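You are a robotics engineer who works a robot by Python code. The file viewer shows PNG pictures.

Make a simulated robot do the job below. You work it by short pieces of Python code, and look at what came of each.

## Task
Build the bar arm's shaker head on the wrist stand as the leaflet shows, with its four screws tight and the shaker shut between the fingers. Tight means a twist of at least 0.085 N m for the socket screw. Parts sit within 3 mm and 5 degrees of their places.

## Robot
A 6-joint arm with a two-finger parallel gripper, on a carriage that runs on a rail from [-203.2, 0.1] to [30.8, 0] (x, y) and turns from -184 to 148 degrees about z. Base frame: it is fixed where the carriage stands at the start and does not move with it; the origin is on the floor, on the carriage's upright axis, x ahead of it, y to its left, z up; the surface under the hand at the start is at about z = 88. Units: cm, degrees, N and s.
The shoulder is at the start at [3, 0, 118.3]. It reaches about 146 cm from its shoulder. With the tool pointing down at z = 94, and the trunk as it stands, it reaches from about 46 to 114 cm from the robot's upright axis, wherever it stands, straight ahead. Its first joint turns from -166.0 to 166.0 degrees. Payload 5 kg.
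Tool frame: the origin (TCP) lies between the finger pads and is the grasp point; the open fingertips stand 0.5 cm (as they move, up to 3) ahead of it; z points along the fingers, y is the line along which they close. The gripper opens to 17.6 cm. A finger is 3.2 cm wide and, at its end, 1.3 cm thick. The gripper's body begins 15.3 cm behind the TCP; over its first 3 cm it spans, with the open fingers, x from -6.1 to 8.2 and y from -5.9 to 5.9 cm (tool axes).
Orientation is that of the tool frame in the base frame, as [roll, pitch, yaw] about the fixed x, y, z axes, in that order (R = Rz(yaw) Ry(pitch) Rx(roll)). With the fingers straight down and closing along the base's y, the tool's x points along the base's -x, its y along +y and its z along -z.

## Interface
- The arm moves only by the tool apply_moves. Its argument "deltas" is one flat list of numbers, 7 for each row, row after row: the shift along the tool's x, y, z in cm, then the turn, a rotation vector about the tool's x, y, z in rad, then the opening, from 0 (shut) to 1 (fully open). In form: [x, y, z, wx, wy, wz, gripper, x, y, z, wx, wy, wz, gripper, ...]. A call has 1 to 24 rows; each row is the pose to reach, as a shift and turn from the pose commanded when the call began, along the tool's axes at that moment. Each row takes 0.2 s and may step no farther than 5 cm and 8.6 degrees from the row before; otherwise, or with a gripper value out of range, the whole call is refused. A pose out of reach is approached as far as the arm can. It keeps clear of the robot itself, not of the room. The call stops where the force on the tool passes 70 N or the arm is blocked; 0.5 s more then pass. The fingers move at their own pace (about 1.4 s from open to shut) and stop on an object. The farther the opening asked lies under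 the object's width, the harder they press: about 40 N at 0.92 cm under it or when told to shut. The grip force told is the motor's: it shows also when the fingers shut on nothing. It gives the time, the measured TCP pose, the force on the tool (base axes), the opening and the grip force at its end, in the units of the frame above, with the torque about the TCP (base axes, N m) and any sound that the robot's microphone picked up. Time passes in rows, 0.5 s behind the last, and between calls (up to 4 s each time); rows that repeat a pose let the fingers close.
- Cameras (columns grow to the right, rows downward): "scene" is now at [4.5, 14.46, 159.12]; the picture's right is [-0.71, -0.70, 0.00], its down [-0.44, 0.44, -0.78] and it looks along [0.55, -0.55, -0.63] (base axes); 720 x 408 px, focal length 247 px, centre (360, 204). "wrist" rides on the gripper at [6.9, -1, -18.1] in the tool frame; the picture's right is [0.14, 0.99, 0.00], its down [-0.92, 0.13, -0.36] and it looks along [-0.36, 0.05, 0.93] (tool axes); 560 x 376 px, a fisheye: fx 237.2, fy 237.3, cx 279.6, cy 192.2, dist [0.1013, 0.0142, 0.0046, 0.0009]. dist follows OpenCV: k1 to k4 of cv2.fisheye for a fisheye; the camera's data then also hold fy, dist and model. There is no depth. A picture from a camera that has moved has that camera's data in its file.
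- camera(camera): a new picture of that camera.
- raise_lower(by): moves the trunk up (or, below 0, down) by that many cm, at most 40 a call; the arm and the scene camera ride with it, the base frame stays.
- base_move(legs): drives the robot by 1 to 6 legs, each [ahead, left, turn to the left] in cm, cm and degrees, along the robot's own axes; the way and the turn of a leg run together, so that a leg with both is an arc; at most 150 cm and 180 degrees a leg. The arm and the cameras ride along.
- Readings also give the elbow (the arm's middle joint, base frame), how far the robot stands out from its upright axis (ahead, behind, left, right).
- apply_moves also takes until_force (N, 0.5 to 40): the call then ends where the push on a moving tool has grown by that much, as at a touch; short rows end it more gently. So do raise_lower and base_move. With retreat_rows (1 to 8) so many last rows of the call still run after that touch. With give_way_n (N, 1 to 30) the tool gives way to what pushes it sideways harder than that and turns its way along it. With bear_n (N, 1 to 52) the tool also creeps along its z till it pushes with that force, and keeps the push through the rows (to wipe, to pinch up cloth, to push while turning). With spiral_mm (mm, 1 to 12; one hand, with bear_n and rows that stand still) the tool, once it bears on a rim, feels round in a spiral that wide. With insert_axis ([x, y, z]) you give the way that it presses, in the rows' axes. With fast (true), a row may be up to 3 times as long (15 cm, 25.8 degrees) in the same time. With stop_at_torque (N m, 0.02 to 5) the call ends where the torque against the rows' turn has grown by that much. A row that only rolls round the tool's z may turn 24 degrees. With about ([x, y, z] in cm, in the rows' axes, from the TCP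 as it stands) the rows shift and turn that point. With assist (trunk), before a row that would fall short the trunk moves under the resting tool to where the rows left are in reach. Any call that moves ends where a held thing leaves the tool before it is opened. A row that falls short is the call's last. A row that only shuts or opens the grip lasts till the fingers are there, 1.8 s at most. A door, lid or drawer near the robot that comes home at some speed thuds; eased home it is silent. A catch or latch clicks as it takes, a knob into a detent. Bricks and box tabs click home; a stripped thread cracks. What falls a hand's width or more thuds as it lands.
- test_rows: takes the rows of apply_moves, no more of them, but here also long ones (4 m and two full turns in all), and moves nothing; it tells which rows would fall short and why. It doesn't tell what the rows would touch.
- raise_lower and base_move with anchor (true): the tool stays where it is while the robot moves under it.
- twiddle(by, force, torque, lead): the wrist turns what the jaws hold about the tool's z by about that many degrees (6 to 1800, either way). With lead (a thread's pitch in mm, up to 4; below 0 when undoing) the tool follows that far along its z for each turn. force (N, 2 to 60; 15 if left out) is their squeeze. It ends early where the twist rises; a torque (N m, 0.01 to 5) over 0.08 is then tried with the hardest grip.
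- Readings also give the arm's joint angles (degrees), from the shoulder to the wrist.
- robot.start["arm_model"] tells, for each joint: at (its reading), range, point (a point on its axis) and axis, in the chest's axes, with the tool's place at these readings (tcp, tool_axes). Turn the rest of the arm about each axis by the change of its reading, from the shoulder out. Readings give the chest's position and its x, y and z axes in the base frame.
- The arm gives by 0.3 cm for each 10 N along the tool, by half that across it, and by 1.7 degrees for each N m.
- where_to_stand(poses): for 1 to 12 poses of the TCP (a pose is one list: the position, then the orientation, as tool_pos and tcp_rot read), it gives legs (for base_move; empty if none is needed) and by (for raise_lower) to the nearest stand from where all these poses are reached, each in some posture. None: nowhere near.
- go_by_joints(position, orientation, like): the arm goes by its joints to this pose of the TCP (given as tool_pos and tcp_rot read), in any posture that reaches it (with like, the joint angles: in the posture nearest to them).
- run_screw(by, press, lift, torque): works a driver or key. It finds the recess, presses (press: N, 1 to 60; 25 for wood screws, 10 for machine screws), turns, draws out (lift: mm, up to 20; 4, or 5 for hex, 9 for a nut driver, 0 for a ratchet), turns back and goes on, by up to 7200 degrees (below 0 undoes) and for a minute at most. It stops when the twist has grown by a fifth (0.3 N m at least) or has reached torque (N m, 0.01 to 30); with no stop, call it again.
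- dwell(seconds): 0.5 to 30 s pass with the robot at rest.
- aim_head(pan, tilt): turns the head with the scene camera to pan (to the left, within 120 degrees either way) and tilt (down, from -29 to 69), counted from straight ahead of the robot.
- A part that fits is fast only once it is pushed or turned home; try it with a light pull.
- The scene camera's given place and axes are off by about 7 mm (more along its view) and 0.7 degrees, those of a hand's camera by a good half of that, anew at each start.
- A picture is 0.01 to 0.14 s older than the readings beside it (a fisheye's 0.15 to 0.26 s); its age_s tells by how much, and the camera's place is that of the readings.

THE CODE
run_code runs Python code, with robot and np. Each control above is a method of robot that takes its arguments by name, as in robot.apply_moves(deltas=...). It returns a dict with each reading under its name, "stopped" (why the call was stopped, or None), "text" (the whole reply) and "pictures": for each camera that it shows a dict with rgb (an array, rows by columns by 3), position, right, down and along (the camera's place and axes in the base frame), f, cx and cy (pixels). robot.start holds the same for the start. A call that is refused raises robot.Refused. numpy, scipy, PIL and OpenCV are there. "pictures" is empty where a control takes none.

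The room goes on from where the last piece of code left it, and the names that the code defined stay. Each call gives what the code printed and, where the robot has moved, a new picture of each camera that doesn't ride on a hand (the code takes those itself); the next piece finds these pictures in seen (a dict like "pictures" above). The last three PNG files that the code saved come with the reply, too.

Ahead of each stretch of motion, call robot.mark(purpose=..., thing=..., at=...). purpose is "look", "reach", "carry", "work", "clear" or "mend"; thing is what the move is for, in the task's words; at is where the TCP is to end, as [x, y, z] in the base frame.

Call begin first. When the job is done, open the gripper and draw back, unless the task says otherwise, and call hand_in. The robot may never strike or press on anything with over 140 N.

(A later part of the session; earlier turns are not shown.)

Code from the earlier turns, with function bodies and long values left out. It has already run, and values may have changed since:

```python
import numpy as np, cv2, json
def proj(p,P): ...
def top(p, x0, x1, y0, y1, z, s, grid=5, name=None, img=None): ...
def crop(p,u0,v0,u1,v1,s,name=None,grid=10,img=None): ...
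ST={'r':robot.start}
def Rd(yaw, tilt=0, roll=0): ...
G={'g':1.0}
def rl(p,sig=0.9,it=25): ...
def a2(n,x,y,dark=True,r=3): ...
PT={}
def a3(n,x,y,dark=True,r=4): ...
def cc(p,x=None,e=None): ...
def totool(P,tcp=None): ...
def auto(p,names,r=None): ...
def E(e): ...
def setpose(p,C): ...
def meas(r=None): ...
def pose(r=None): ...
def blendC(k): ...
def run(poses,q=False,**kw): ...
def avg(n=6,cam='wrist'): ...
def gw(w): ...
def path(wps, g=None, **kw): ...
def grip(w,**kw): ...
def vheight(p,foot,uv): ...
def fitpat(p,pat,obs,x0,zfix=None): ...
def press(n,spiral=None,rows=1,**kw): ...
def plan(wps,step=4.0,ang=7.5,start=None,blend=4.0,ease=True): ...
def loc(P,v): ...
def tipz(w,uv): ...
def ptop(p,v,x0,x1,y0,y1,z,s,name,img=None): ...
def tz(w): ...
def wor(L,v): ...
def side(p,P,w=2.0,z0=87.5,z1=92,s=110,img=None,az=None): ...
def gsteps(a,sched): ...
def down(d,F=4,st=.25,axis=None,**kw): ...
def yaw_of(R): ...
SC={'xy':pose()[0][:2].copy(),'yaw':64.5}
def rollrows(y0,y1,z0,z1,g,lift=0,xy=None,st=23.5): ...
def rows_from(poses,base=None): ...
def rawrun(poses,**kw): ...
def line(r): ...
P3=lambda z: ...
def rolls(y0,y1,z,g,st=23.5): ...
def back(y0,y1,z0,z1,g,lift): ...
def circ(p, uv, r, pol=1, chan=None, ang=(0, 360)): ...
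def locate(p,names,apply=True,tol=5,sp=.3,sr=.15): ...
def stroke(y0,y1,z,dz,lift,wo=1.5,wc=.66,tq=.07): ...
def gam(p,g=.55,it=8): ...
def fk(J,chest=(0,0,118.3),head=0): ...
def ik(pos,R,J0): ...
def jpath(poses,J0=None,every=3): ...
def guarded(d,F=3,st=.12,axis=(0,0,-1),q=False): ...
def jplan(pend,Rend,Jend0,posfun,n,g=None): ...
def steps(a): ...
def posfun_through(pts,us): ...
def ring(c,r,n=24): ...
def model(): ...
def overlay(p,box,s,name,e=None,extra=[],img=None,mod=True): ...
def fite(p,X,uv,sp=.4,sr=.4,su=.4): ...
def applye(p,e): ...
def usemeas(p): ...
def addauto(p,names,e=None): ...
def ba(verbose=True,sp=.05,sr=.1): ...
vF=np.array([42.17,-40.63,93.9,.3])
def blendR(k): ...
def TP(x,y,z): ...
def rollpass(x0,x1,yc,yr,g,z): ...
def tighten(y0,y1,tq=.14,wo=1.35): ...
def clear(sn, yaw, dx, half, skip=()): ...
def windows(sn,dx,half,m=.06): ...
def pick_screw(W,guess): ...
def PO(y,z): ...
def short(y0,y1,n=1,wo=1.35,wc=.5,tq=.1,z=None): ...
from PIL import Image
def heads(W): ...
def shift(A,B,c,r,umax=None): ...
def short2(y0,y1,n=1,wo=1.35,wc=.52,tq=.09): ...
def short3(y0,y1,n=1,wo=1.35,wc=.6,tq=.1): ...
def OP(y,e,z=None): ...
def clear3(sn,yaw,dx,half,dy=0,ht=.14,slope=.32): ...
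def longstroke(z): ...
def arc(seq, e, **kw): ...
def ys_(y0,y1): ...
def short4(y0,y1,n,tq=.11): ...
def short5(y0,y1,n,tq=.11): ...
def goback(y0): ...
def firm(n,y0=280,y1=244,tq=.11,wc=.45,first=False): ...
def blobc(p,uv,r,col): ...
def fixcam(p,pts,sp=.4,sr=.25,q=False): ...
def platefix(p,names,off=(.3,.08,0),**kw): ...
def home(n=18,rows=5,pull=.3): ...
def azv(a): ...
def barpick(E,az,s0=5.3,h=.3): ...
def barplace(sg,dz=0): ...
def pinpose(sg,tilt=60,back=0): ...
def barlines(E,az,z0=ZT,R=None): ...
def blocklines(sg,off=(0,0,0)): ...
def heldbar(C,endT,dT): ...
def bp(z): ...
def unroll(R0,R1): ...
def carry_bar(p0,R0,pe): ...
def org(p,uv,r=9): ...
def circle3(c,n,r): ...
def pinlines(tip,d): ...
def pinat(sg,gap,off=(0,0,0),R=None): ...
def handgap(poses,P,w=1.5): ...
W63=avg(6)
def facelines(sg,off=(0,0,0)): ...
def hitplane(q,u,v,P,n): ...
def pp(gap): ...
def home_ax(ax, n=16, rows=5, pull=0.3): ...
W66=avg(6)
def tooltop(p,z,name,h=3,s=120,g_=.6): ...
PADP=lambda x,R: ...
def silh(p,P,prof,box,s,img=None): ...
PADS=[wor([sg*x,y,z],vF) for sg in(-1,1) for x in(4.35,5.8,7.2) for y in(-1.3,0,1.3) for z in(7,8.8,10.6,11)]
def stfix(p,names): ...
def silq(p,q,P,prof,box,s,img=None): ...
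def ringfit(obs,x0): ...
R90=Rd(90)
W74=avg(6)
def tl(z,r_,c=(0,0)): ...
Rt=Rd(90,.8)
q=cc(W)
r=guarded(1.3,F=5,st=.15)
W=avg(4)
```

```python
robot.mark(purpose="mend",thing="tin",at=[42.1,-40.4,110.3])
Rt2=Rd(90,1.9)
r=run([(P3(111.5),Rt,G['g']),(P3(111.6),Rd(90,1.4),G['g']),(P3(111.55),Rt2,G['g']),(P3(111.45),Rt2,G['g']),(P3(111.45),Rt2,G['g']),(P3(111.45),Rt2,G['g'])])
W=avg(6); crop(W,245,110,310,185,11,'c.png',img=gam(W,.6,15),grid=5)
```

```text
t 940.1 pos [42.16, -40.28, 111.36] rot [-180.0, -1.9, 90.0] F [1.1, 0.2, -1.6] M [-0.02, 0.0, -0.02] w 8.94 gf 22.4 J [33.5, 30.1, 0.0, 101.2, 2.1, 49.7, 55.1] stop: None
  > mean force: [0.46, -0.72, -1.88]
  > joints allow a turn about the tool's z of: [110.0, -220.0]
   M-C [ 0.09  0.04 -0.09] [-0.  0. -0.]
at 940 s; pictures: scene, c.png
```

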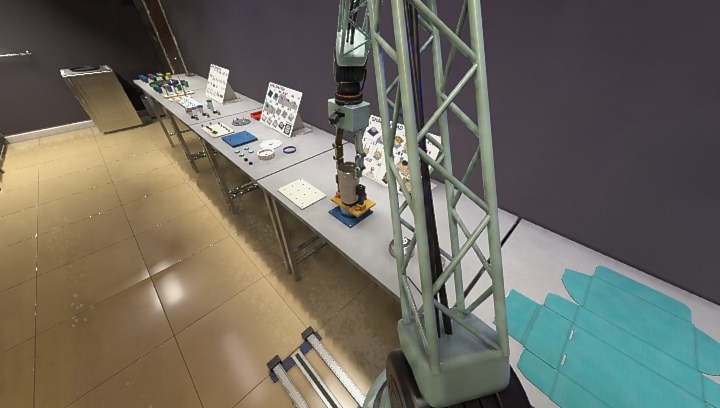

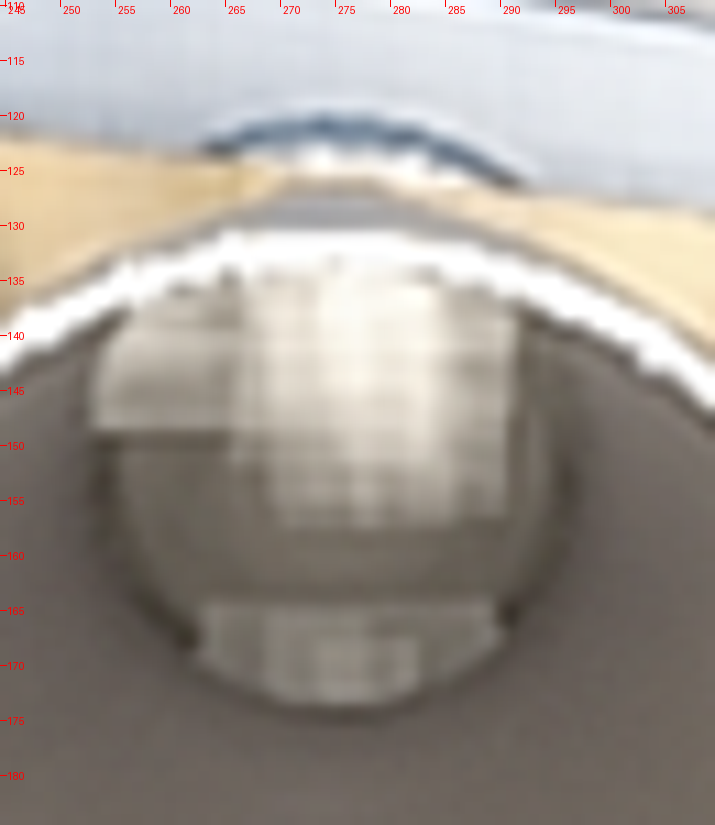

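```python
robot.mark(purpose="carry",thing="tin",at=[42.15,-40.3,110.3])
r=guarded(1.7,F=5,st=.15)
print('tin bottom',r['tool_pos'][2]-15.11)
W=avg(4); crop(W,235,105,320,190,9,'c.png',img=gam(W,.6,15))
```

```text
t 941.4 pos [42.15, -40.32, 111.12] yaw 90.0 F [0.9, 0.9, -1.1] M [0.02, 0.01, -0.02] w 8.94 gf 22.9 stopped in row 4: the force on the tool changed by as much as was asked; the commanded pose now lies on the row's line, as far along as the tool got []
   C [ 42.07 -40.32 111.21]
tin bottom 96.01
at 941 s; pictures: scene, c.png
```

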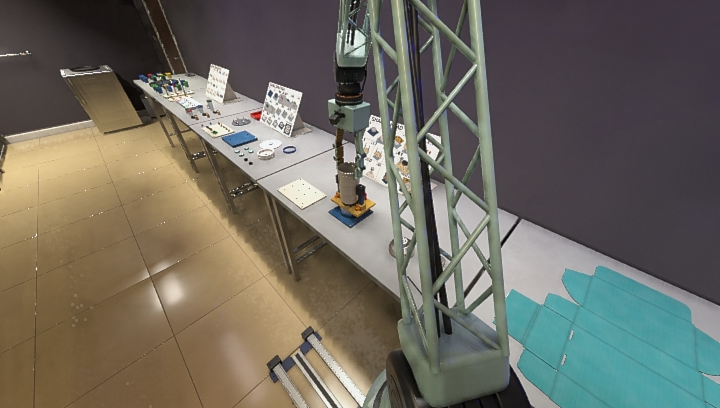

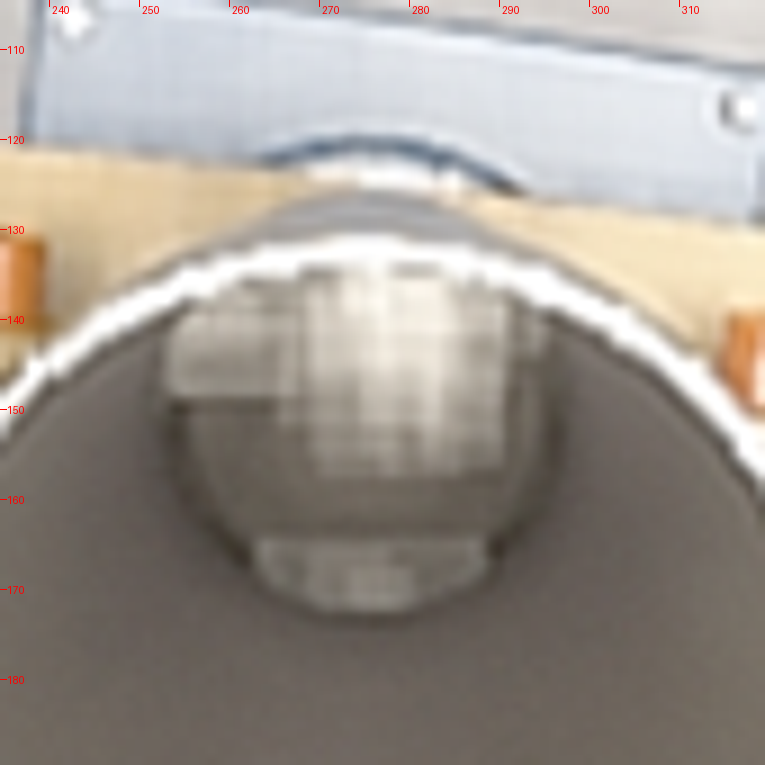

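```python
q=cc(W74); pts=[]
for X,uv in [(wor([-3,-5.52,3.45],vF),None),(wor([0,-5.52,3.45],vF),None),(wor([3,-5.52,3.45],vF),None),(PT['c_mp'],None),(wor([-8,-6.75,0],vF),None),(wor([8,-6.75,0],vF),None),(wor([-8,4.25,0],vF),None)]: print(np.round(proj(q,X),1))
prof=[(95.75,3.8),(95.23,3.53),(94.75,3.8)]
Image.fromarray(silq(W74,q,vF,prof,np.array([375,0,495,118]),9,gam(W74,.45))).save('c.png')
```

```text
[433.  86.]
[451.8  91.9]
[469.   97.7]
[395.9   7.4]
[384.2  87.4]
[475.3 113.2]
[398.2   6. ]
at 941 s; pictures: c.png
```

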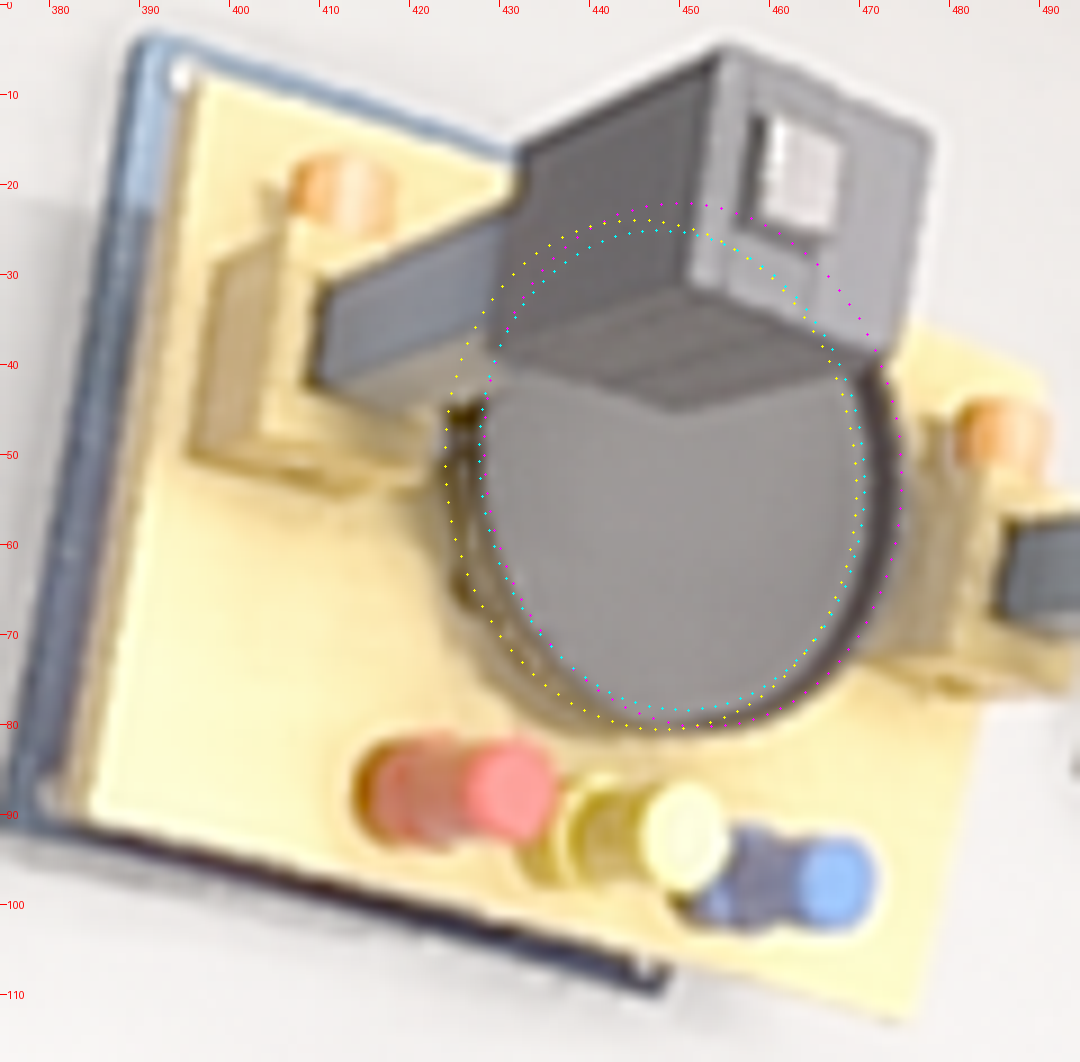

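```python
robot.mark(purpose="mend",thing="tin",at=[42.1,-40.55,110.7])
g_=G['g']; a=[(P3(111.7),Rt2,g_)]
SC['xy']=np.array([42.05,-40.53])
a+=[(P3(111.75),Rd(90,1.1),g_),(P3(111.65),Rt,g_),(P3(111.6),Rt,g_)]
r=run(a)
r=guarded(1.6,F=5,st=.145)
print('tin bottom',r['tool_pos'][2]-15.11)
W=avg(4); crop(W,235,105,320,190,9,'c.png',img=gam(W,.6,15))
```

```text
t 942.5 pos [42.23, -40.41, 111.35] rot [179.9, -0.7, 90.0] F [0.5, 0.3, -1.7] M [0.07, 0.0, -0.02] w 8.94 gf 22.8 J [33.2, 29.8, 0.0, 101.6, 0.9, 48.9, 56.1] stop: None
  > joints allow a turn about the tool's z of: [110.0, -220.0]
   M-C [ 0.18  0.12 -0.25] [-0.1 -0.1 -0. ]
t 944.5 pos [42.13, -40.65, 110.84] yaw 90.0 F [-0.4, -0.3, 0.3] M [-0.01, -0.02, 0.01] w 8.94 gf 22.6 stopped in row 8: the force on the tool changed by as much as was asked; the commanded pose now lies on the row's line, as far along as the tool got []
   C [ 42.05 -40.53 111.09]
tin bottom 95.73
at 945 s; pictures: scene, c.png
```

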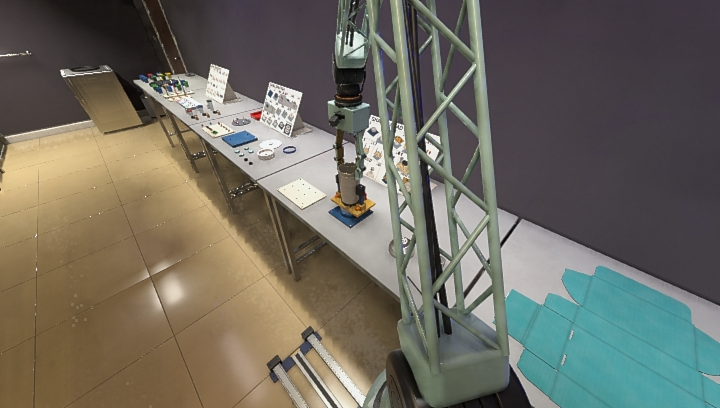

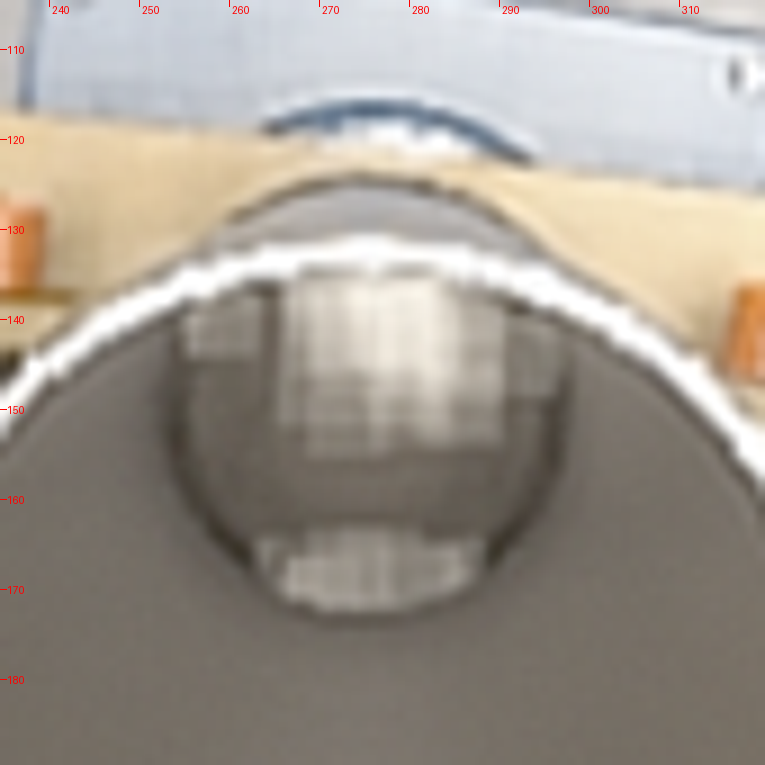

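```python
robot.mark(purpose="work",thing="tin",at=[42.1,-40.6,110.4])
p_,R_=pose(); m0=meas()[0]
r=rawrun([(p_,R_,g_)]*7,bear_n=17); line(r); print(r['text'].split('\n')[-1])
W2g=avg(4); crop(W2g,235,105,320,190,9,'c.png',img=gam(W2g,.6,15)); print(shift(W,W2g,(275,133),6),shift(W,W2g,(318,141),6),shift(W,W2g,(236,132),6))
```

```text
t 946.1 pos [42.18, -40.46, 110.47] yaw 90.1 F [0.5, -1.4, 11.5] M [-0.08, -0.06, 0.08] w 8.94 gf 22.5  ['mean force: [0.63, -1.68, 11.14]']
head pan, tilt: [-45.2, 38.7]
[0.1  0.94] [-0.12 -0.08] [-0.81 -0.23]
at 946 s; pictures: scene, c.png
```

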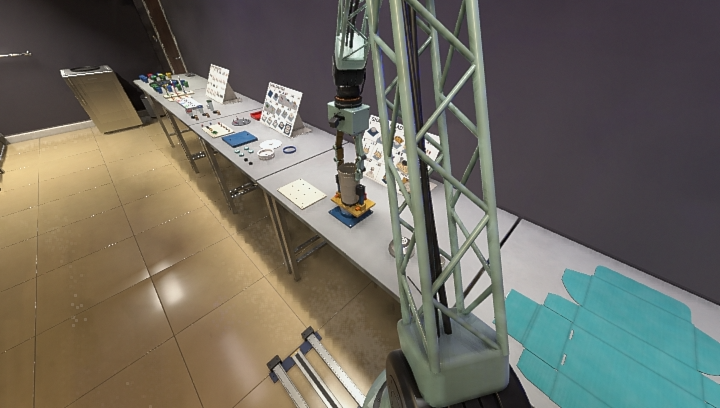

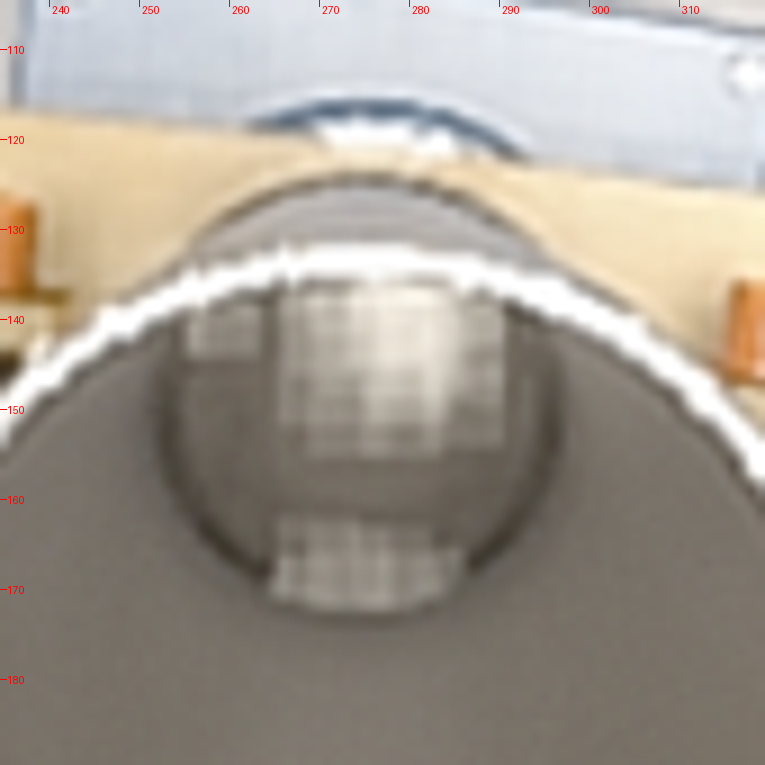

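```python
robot.mark(purpose="clear",thing="tin",at=[42.1,-40.5,115])
ST['C']=(P3(110.0),Rt)
r=rawrun([(P3(110.35),Rt,g_),(P3(110.35),Rt,gw(10.6))]); line(r)
r=run(path([(P3(115),R90)])); robot.dwell(seconds=.5)
W76=avg(6); Image.fromarray(W76['rgb']).resize((1120,752),Image.BICUBIC).save('w.png')
top(cc(W76),35,49.5,-47,-33,110.3,60,grid=1,name='c.png',img=gam(W76,.7))
```

```text
t 947.0 pos [42.1, -40.41, 110.12] yaw 90.1 F [0.4, -0.5, -0.5] M [0.02, 0.01, 0.03] w 10.57 gf 0.1  []
t 948.2 pos [42.12, -40.53, 114.86] rot [-179.9, 0.1, 90.1] F [0.1, 0.4, -0.3] M [-0.08, -0.02, -0.01] w 10.57 gf 0.1 J [33.0, 28.0, 0.0, 100.0, -0.1, 52.0, 56.9] stop: None
  > joints allow a turn about the tool's z of: [110.0, -230.0]
   M-C [ 0.07  0.   -0.14] [-0.1  0.1  0.1]
at 949 s; pictures: scene, w.png, c.png
```

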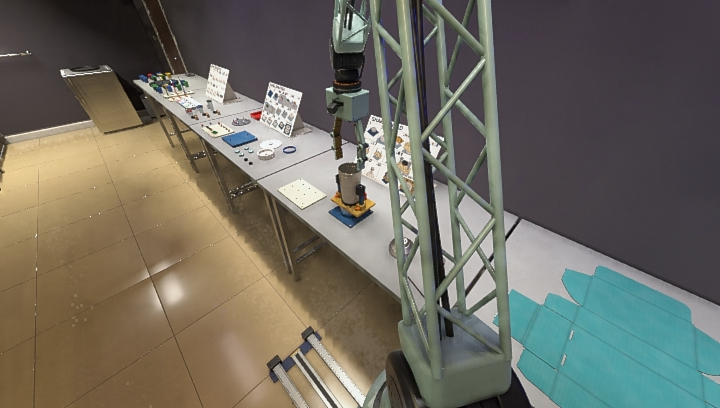

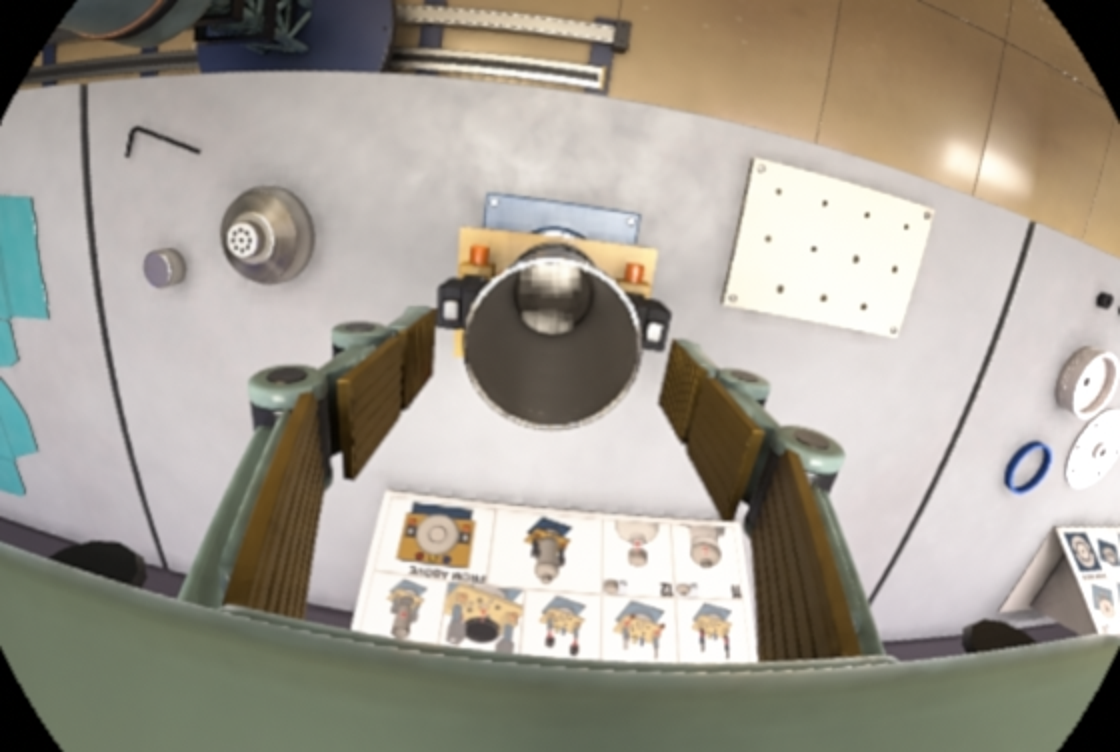

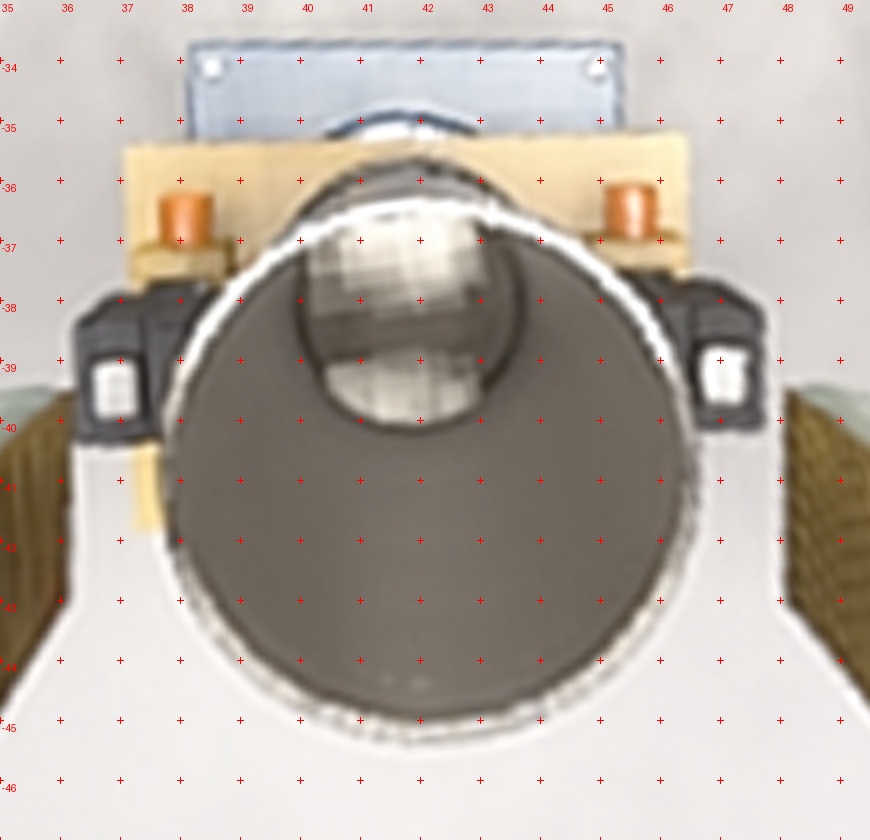

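```python
hs=np.array([13.5,-39.3,98.8])
robot.mark(purpose="reach",thing="strainer",at=[13.5,-39.3,94.6])
a=path([((30,-40,115.5),R90),((16,-39.4,107),R90),(hs+[0,0,2],R90),(hs,R90)],blend=4); a=gsteps(a,[(2,5.2)])
TIN=[[42.17+4.6*np.cos(t),-40.7+4.6*np.sin(t),110.5] for t in np.linspace(0,6.28,16)]
print(handgap(a,TIN+PADS,8)); J=jpath(a)
r=run(a); robot.dwell(seconds=.5)
W77=avg(8); Image.fromarray(W77['rgb']).resize((1120,752),Image.BICUBIC).save('w.png')
top(cc(W77),7.5,19.5,-45.5,-32.5,93.1,65,grid=1,name='c.png',img=gam(W77,.9))
```

```text
[ 1.6  1.7  1.8  3.   5.8  7.2  9.6 12.2 13.3 14.2 14.5 14.5 14.5]
rows 13 min [ 34.  19.   0. 102.   0.  19.  41.] max [ 49.  27.   0. 135.   0.  51.  56.] step [2. 3. 0. 4. 0. 5. 2.] end [ 49.  25.   0. 135.   0.  19.  41.]
t 951.7 pos [13.69, -39.24, 98.7] rot [179.9, -0.1, 90.2] F [-0.1, 0.3, 0.1] M [0.03, 0.01, -0.04] w 5.2 gf 0.1 J [49.3, 25.6, 0.0, 135.3, 0.4, 19.0, 40.0] stop: None
  > joints allow a turn about the tool's z of: [130.0, -210.0]
   M-C [ 0.19  0.06 -0.1 ] [ 0.1 -0.1  0.2]
at 952 s; pictures: scene, w.png, c.png
```

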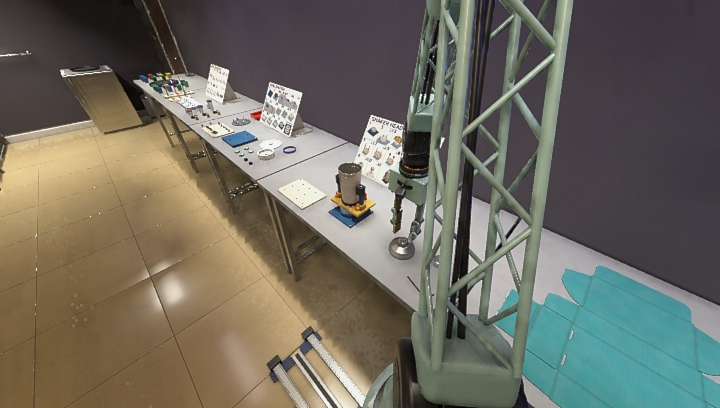

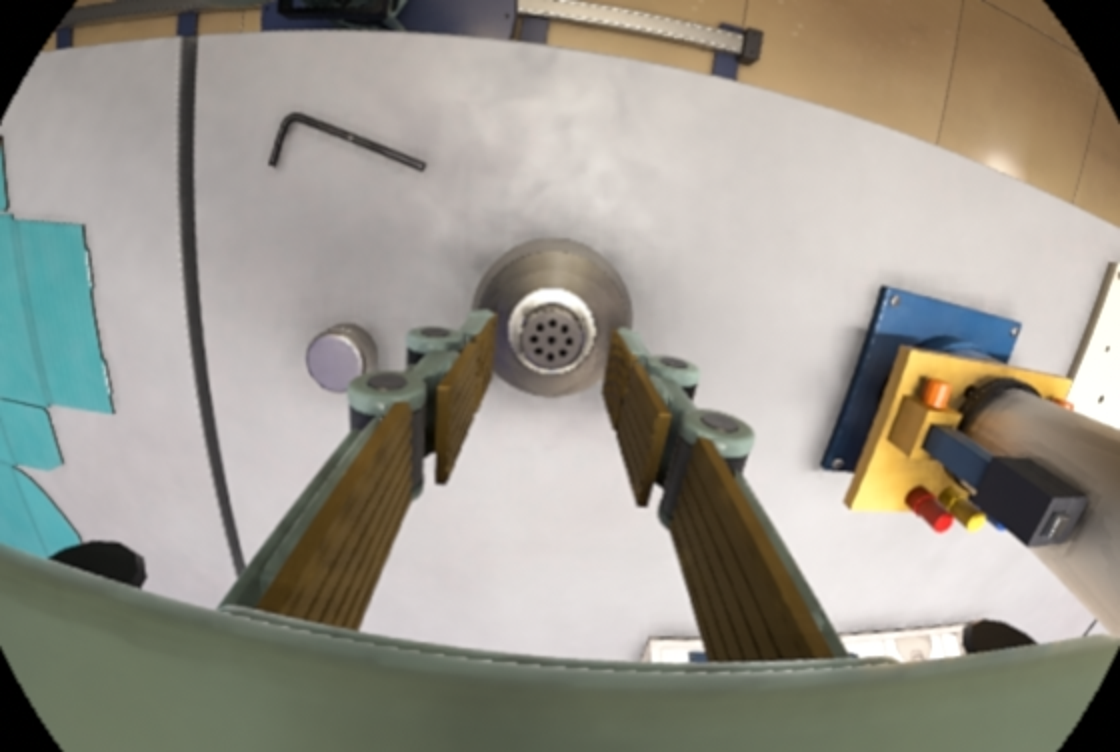

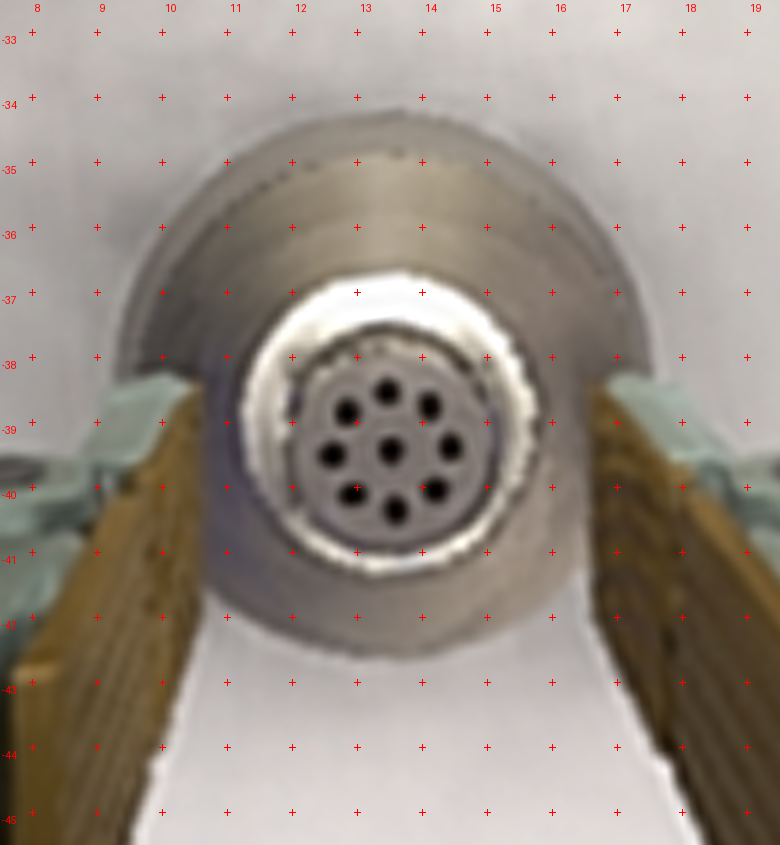

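```python
import inspect
p=avg(6); W78=p
Image.fromarray(gam(p,.7) if True else p['rgb']).resize((1120,752),Image.LANCZOS).save('a.png')
top(cc(p),6,21,-47,-32,93.1,60,grid=1,name='b.png',img=gam(p,.7))
s=avg(4,'scene'); Image.fromarray(s['rgb']).resize((1440,816),Image.LANCZOS).save('c.png')
```

```text
at 952 s; pictures: a.png, b.png, c.png
```

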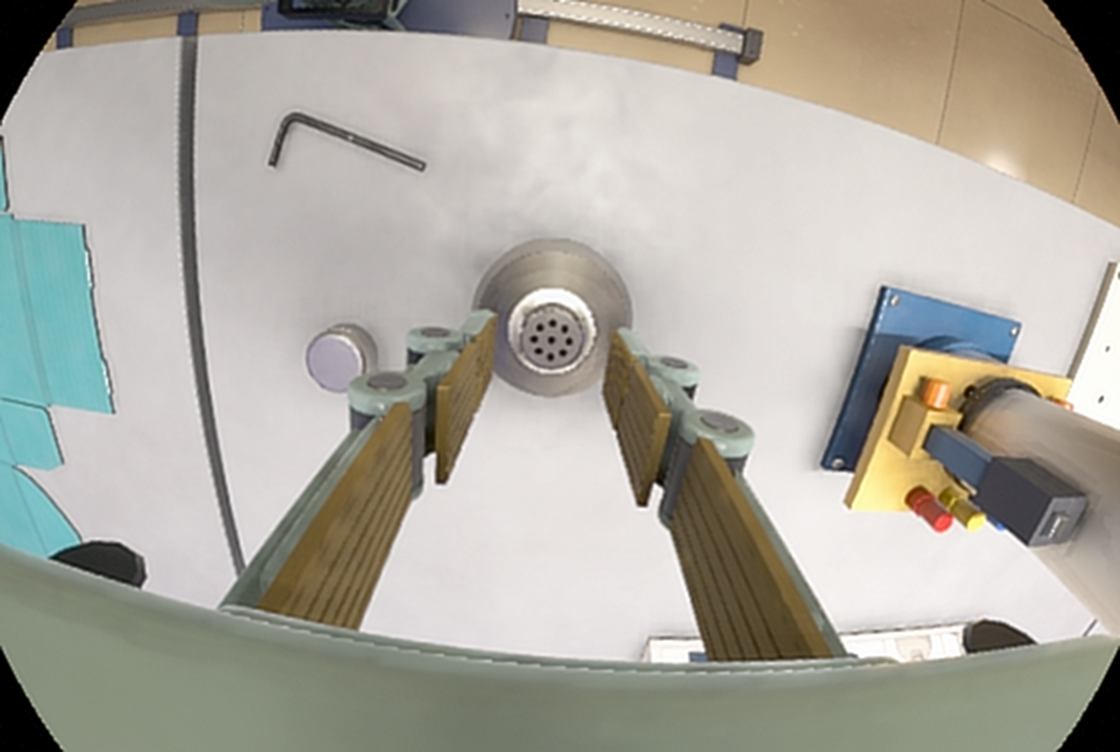

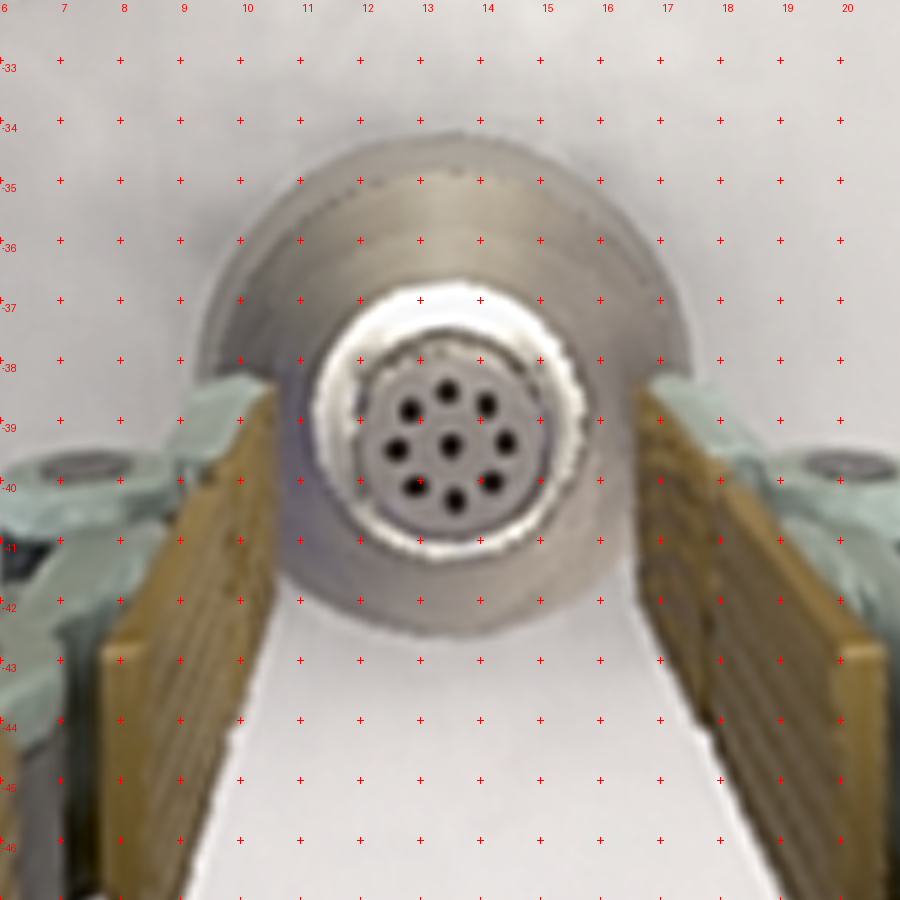

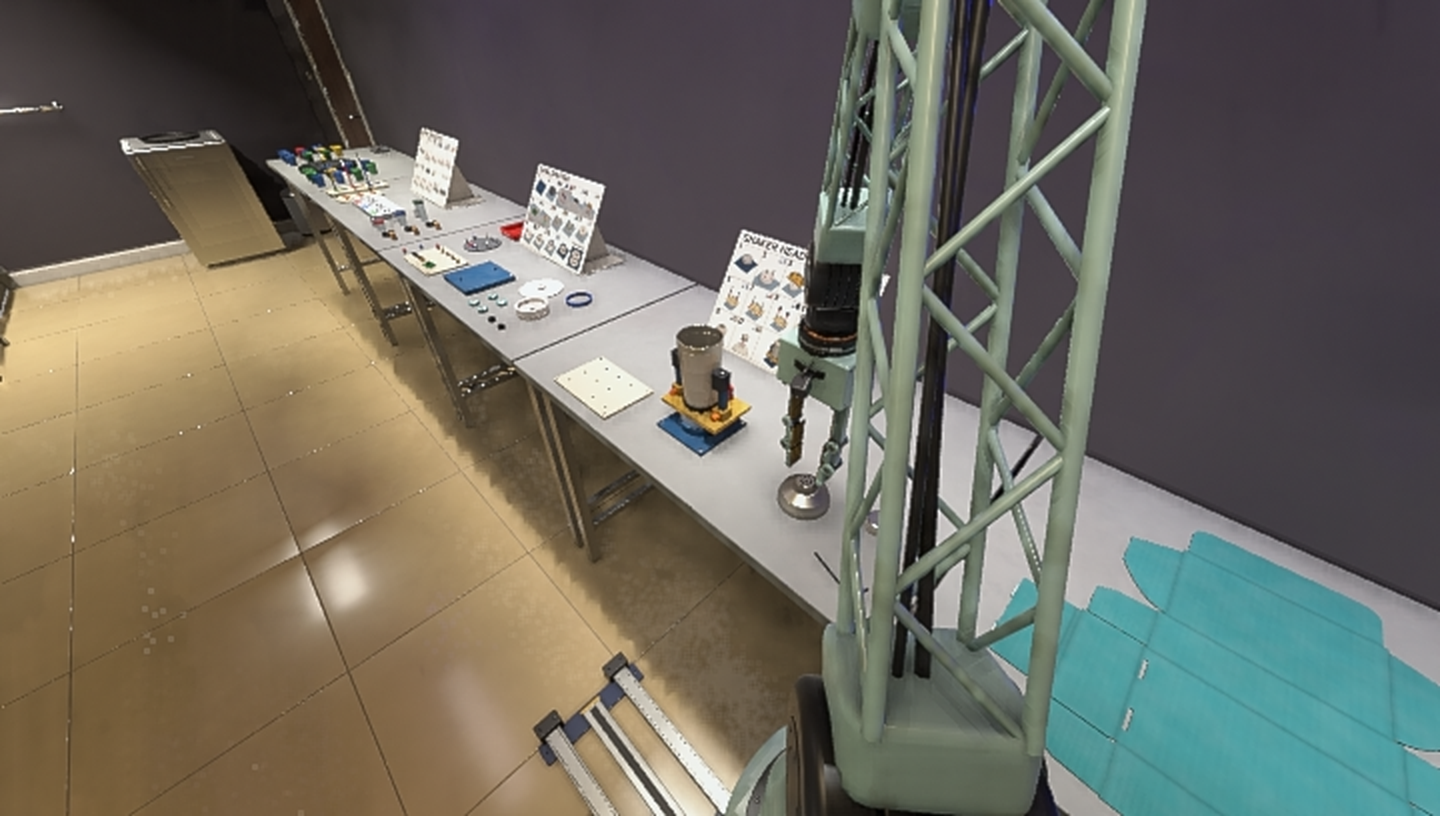

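```python
p=W78;q=cc(p)
prof=[(88.15,4.85),(90.2,4.85),(91.5,2.4),(93.1,1.65)]
P=np.array([13.52,-39.42])
a=silq(p,q,P,prof,np.array([225,108,330,208]),8,img=gam(p,.7)); Image.fromarray(a).save('a.png')
ims=[]
for W in (W63,W66):
    print(W['position'])
    ims.append(side(W,P,6.5,87,95,60,img=gam(W,.7)))
Image.fromarray(np.vstack(ims)).save('b.png')
```

```text
[ 49.25856227 -15.20509232 106.07154029]
elev 19
[ 36.93821356 -15.43106398 106.33965674]
elev 24
at 952 s; pictures: a.png, b.png
```

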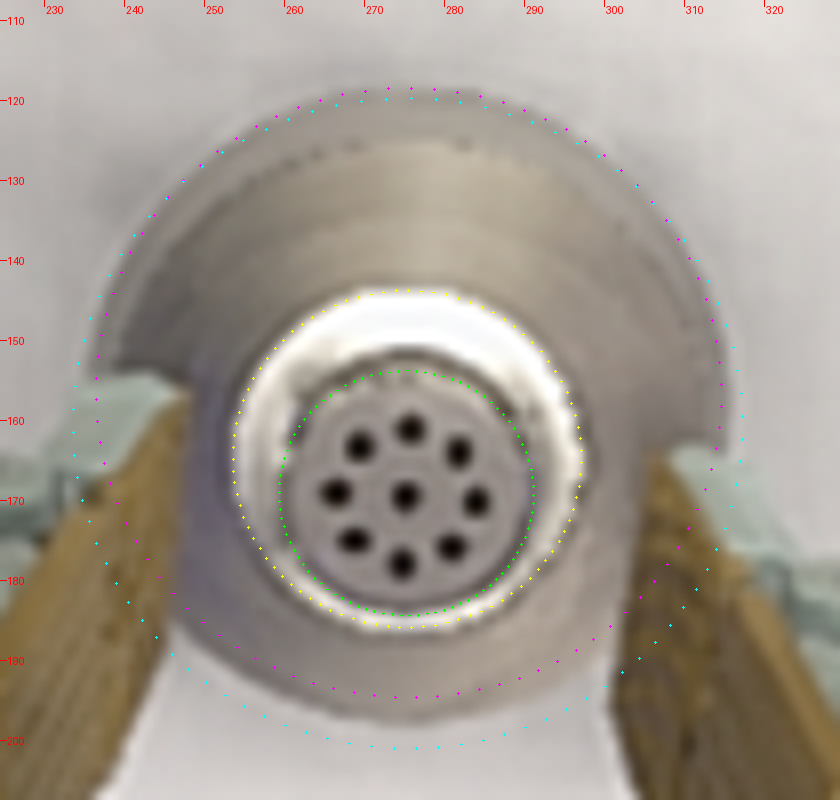

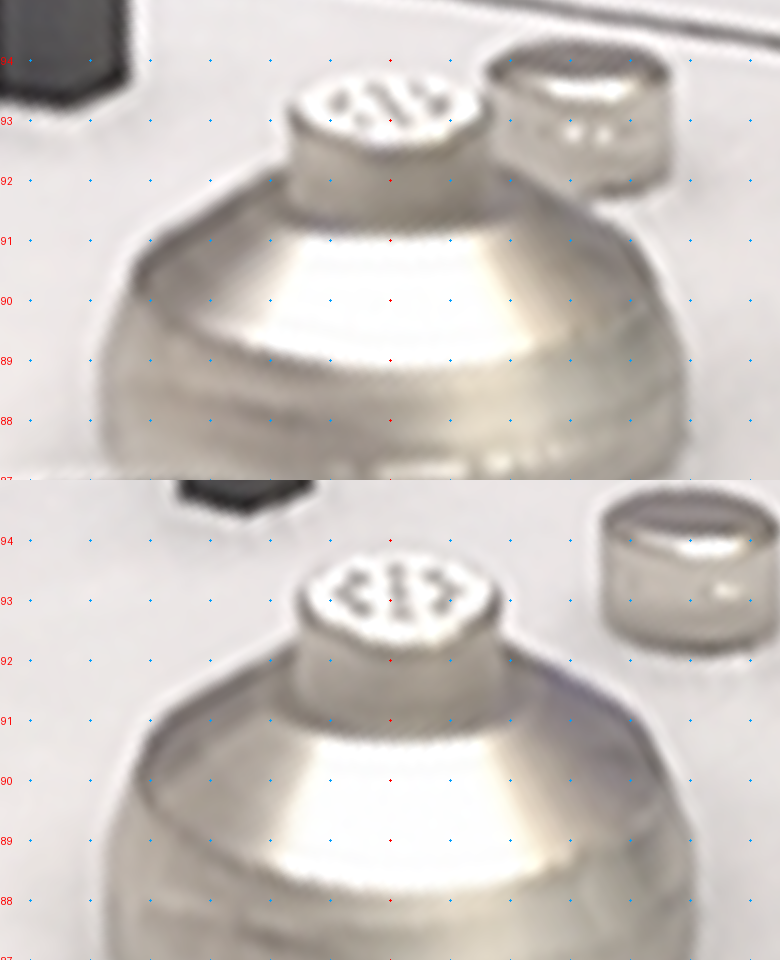

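```python
robot.mark(purpose="reach",thing="strainer",at=[13.52,-39.42,94.75])
R90=Rd(90)
a=path([(np.array([13.52,-39.42,95.5]),R90)],g=gw(4.3),step=1.2)
a+= [(np.array([13.52,-39.42,z]),R90,gw(4.3)) for z in (95.2,95.0,94.85,94.75,94.75)]
print(len(a))
r=run(a,until_force=3)
robot.dwell(seconds=.5)
p=avg(5); W79=p
Image.fromarray(gam(p,.7)).resize((1120,752),Image.LANCZOS).save('a.png')
tooltop(p,1.65,'b.png',h=4,s=100,g_=.7)
```

```text
11
t 955.2 pos [13.66, -39.41, 94.77] rot [179.9, 0.0, 90.2] F [0.1, -0.2, -0.6] M [0.01, -0.01, 0.02] w 4.28 gf 0.1 J [49.5, 29.6, 0.0, 136.3, 0.5, 14.1, 39.9] stop: stopped in row 10: the force on the tool changed by as much as was asked; the commanded pose now lies on the row's line, as far along as the tool got
  > joints allow a turn about the tool's z of: [130.0, -210.0]
  > stopped in row 10: the force on the tool changed by as much as was asked; the commanded pose now lies on the row's line, as far along as the tool got
   M-C [0. 0. 0.] [0. 0. 0.]
at 956 s; pictures: scene, a.png, b.png
```

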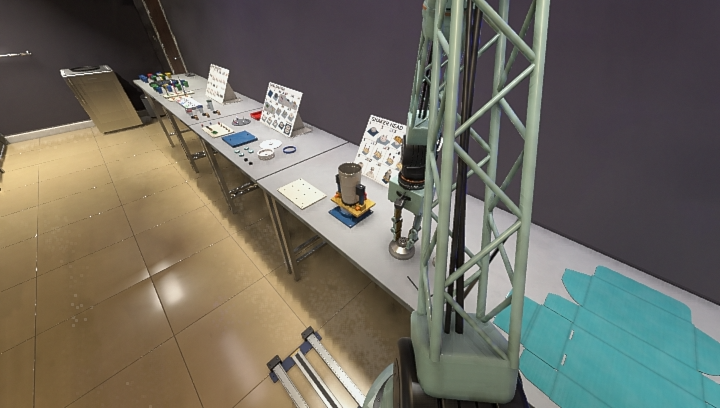

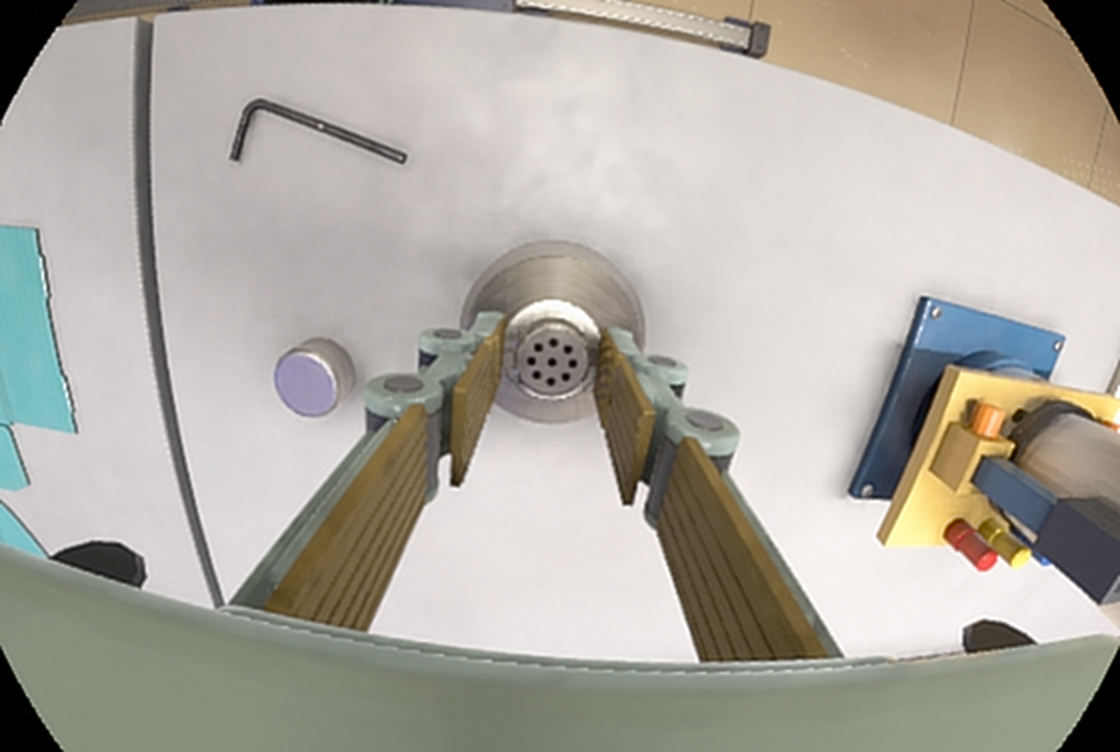

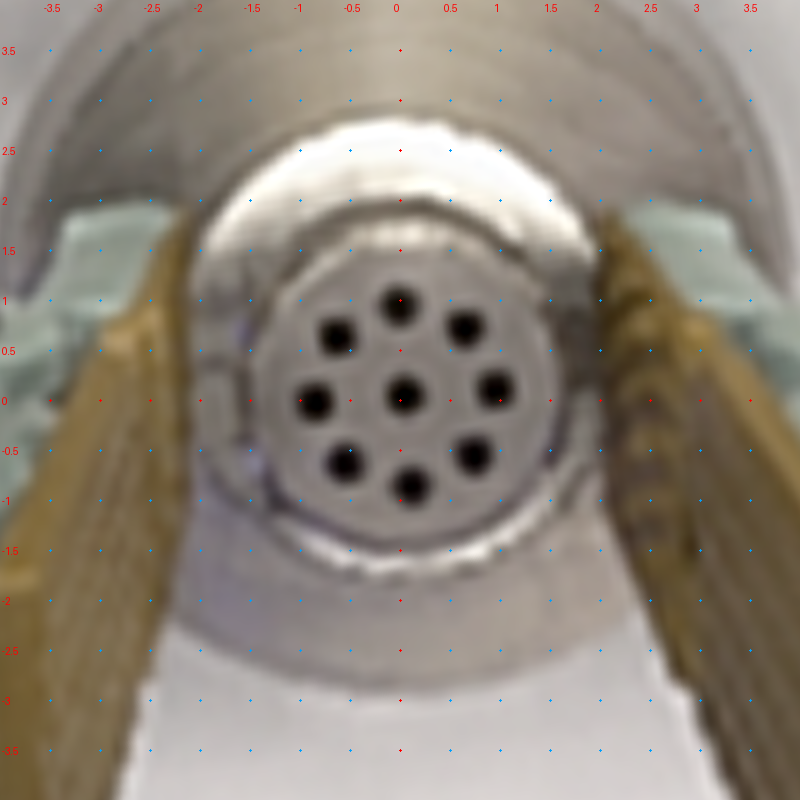

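```python
ST['C']=(np.array([13.52,-39.42,94.8]),R90)
p_,R_=pose()
r=rawrun([(p_+[0,0,.05],R_,gw(2.2))]*4); line(r)
p=avg(5); W80=p
tooltop(p,1.7,'b.png',h=4,s=100,g_=.7)
print(TIN if len(TIN)<10 else np.array(TIN).shape)
print(PT)
```

```text
t 957.0 pos [13.62, -39.36, 94.77] yaw 90.2 F [0.1, 0.0, -1.4] M [0.0, -0.01, -0.02] w 3.39 gf 39.9  ['mean force: [-0.01, 0.28, -0.04]']
(16, 3)
{'c_mm': array([ 35.93681795, -46.82764889,  89.04921983]), 'c_mp': array([ 35.91831786, -34.3936818 ,  89.05157504]), 'c_pm': array([ 48.31630276, -46.75264126,  89.04085834]), 'c_pp': array([ 48.35874777, -34.38903514,  89.06844886]), 'd_y': array([ 42.11957503, -37.51934831,  93.00405834]), 'f_mm': array([ 39.9598288 , -42.81733374,  92.99916804]), 'f_mp': array([ 39.89117461, -38.43775986,  93.00152846]), 'f_pm': array([ 44.3408177 , -42.82442029,  93.00706018]), 'f_pp': array([ 44.32738777, -38.43729155,  93.01262998]), 'h1': array([ 61.65613622, -33.59188969,  88.85926233]), 'h3': array([ 64.14984797, -38.1025003 ,  88.86840422]), 'h4': array([ 69.1633296 , -38.09703828,  88.87401318]), 'p1': array([ 68.71931869, -55.43996982,  88.92941145]), 'p2': array([ 72.68053035, -53.5304866 ,  88.9386546 ]), 'p3': array([ 74.4557712 , -55.11895716,  88.94871736]), 'p4': array([ 74.59720893, -57.50781503,  88.94431278]), 'p5': array([ 73.00825688, -59.27362006,  88.94669156]), 'p6': array([ 70.6338648 , -59.40167231,  88.94210276]), 'h2': array([ 66.65816003, -33.59078996,  88.86233841]), 'd_x': array([ 39.03201826, -40.61657233,  92.9968125 ]), 'h5': array([ 74.16397216, -38.0899995 ,  88.8783066 ]), 'q_pp': array([ 44.36459147, -38.41230564,  93.9       ]), 'q_mp': array([ 39.95230564, -38.43540853,  93.9       ]), 'q_pm': array([ 44.38769436, -42.82459147,  93.9       ]), 'q_mm': array([ 39.97540853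, -42.84769436,  93.9       ])}
at 957 s; pictures: scene, b.png
```

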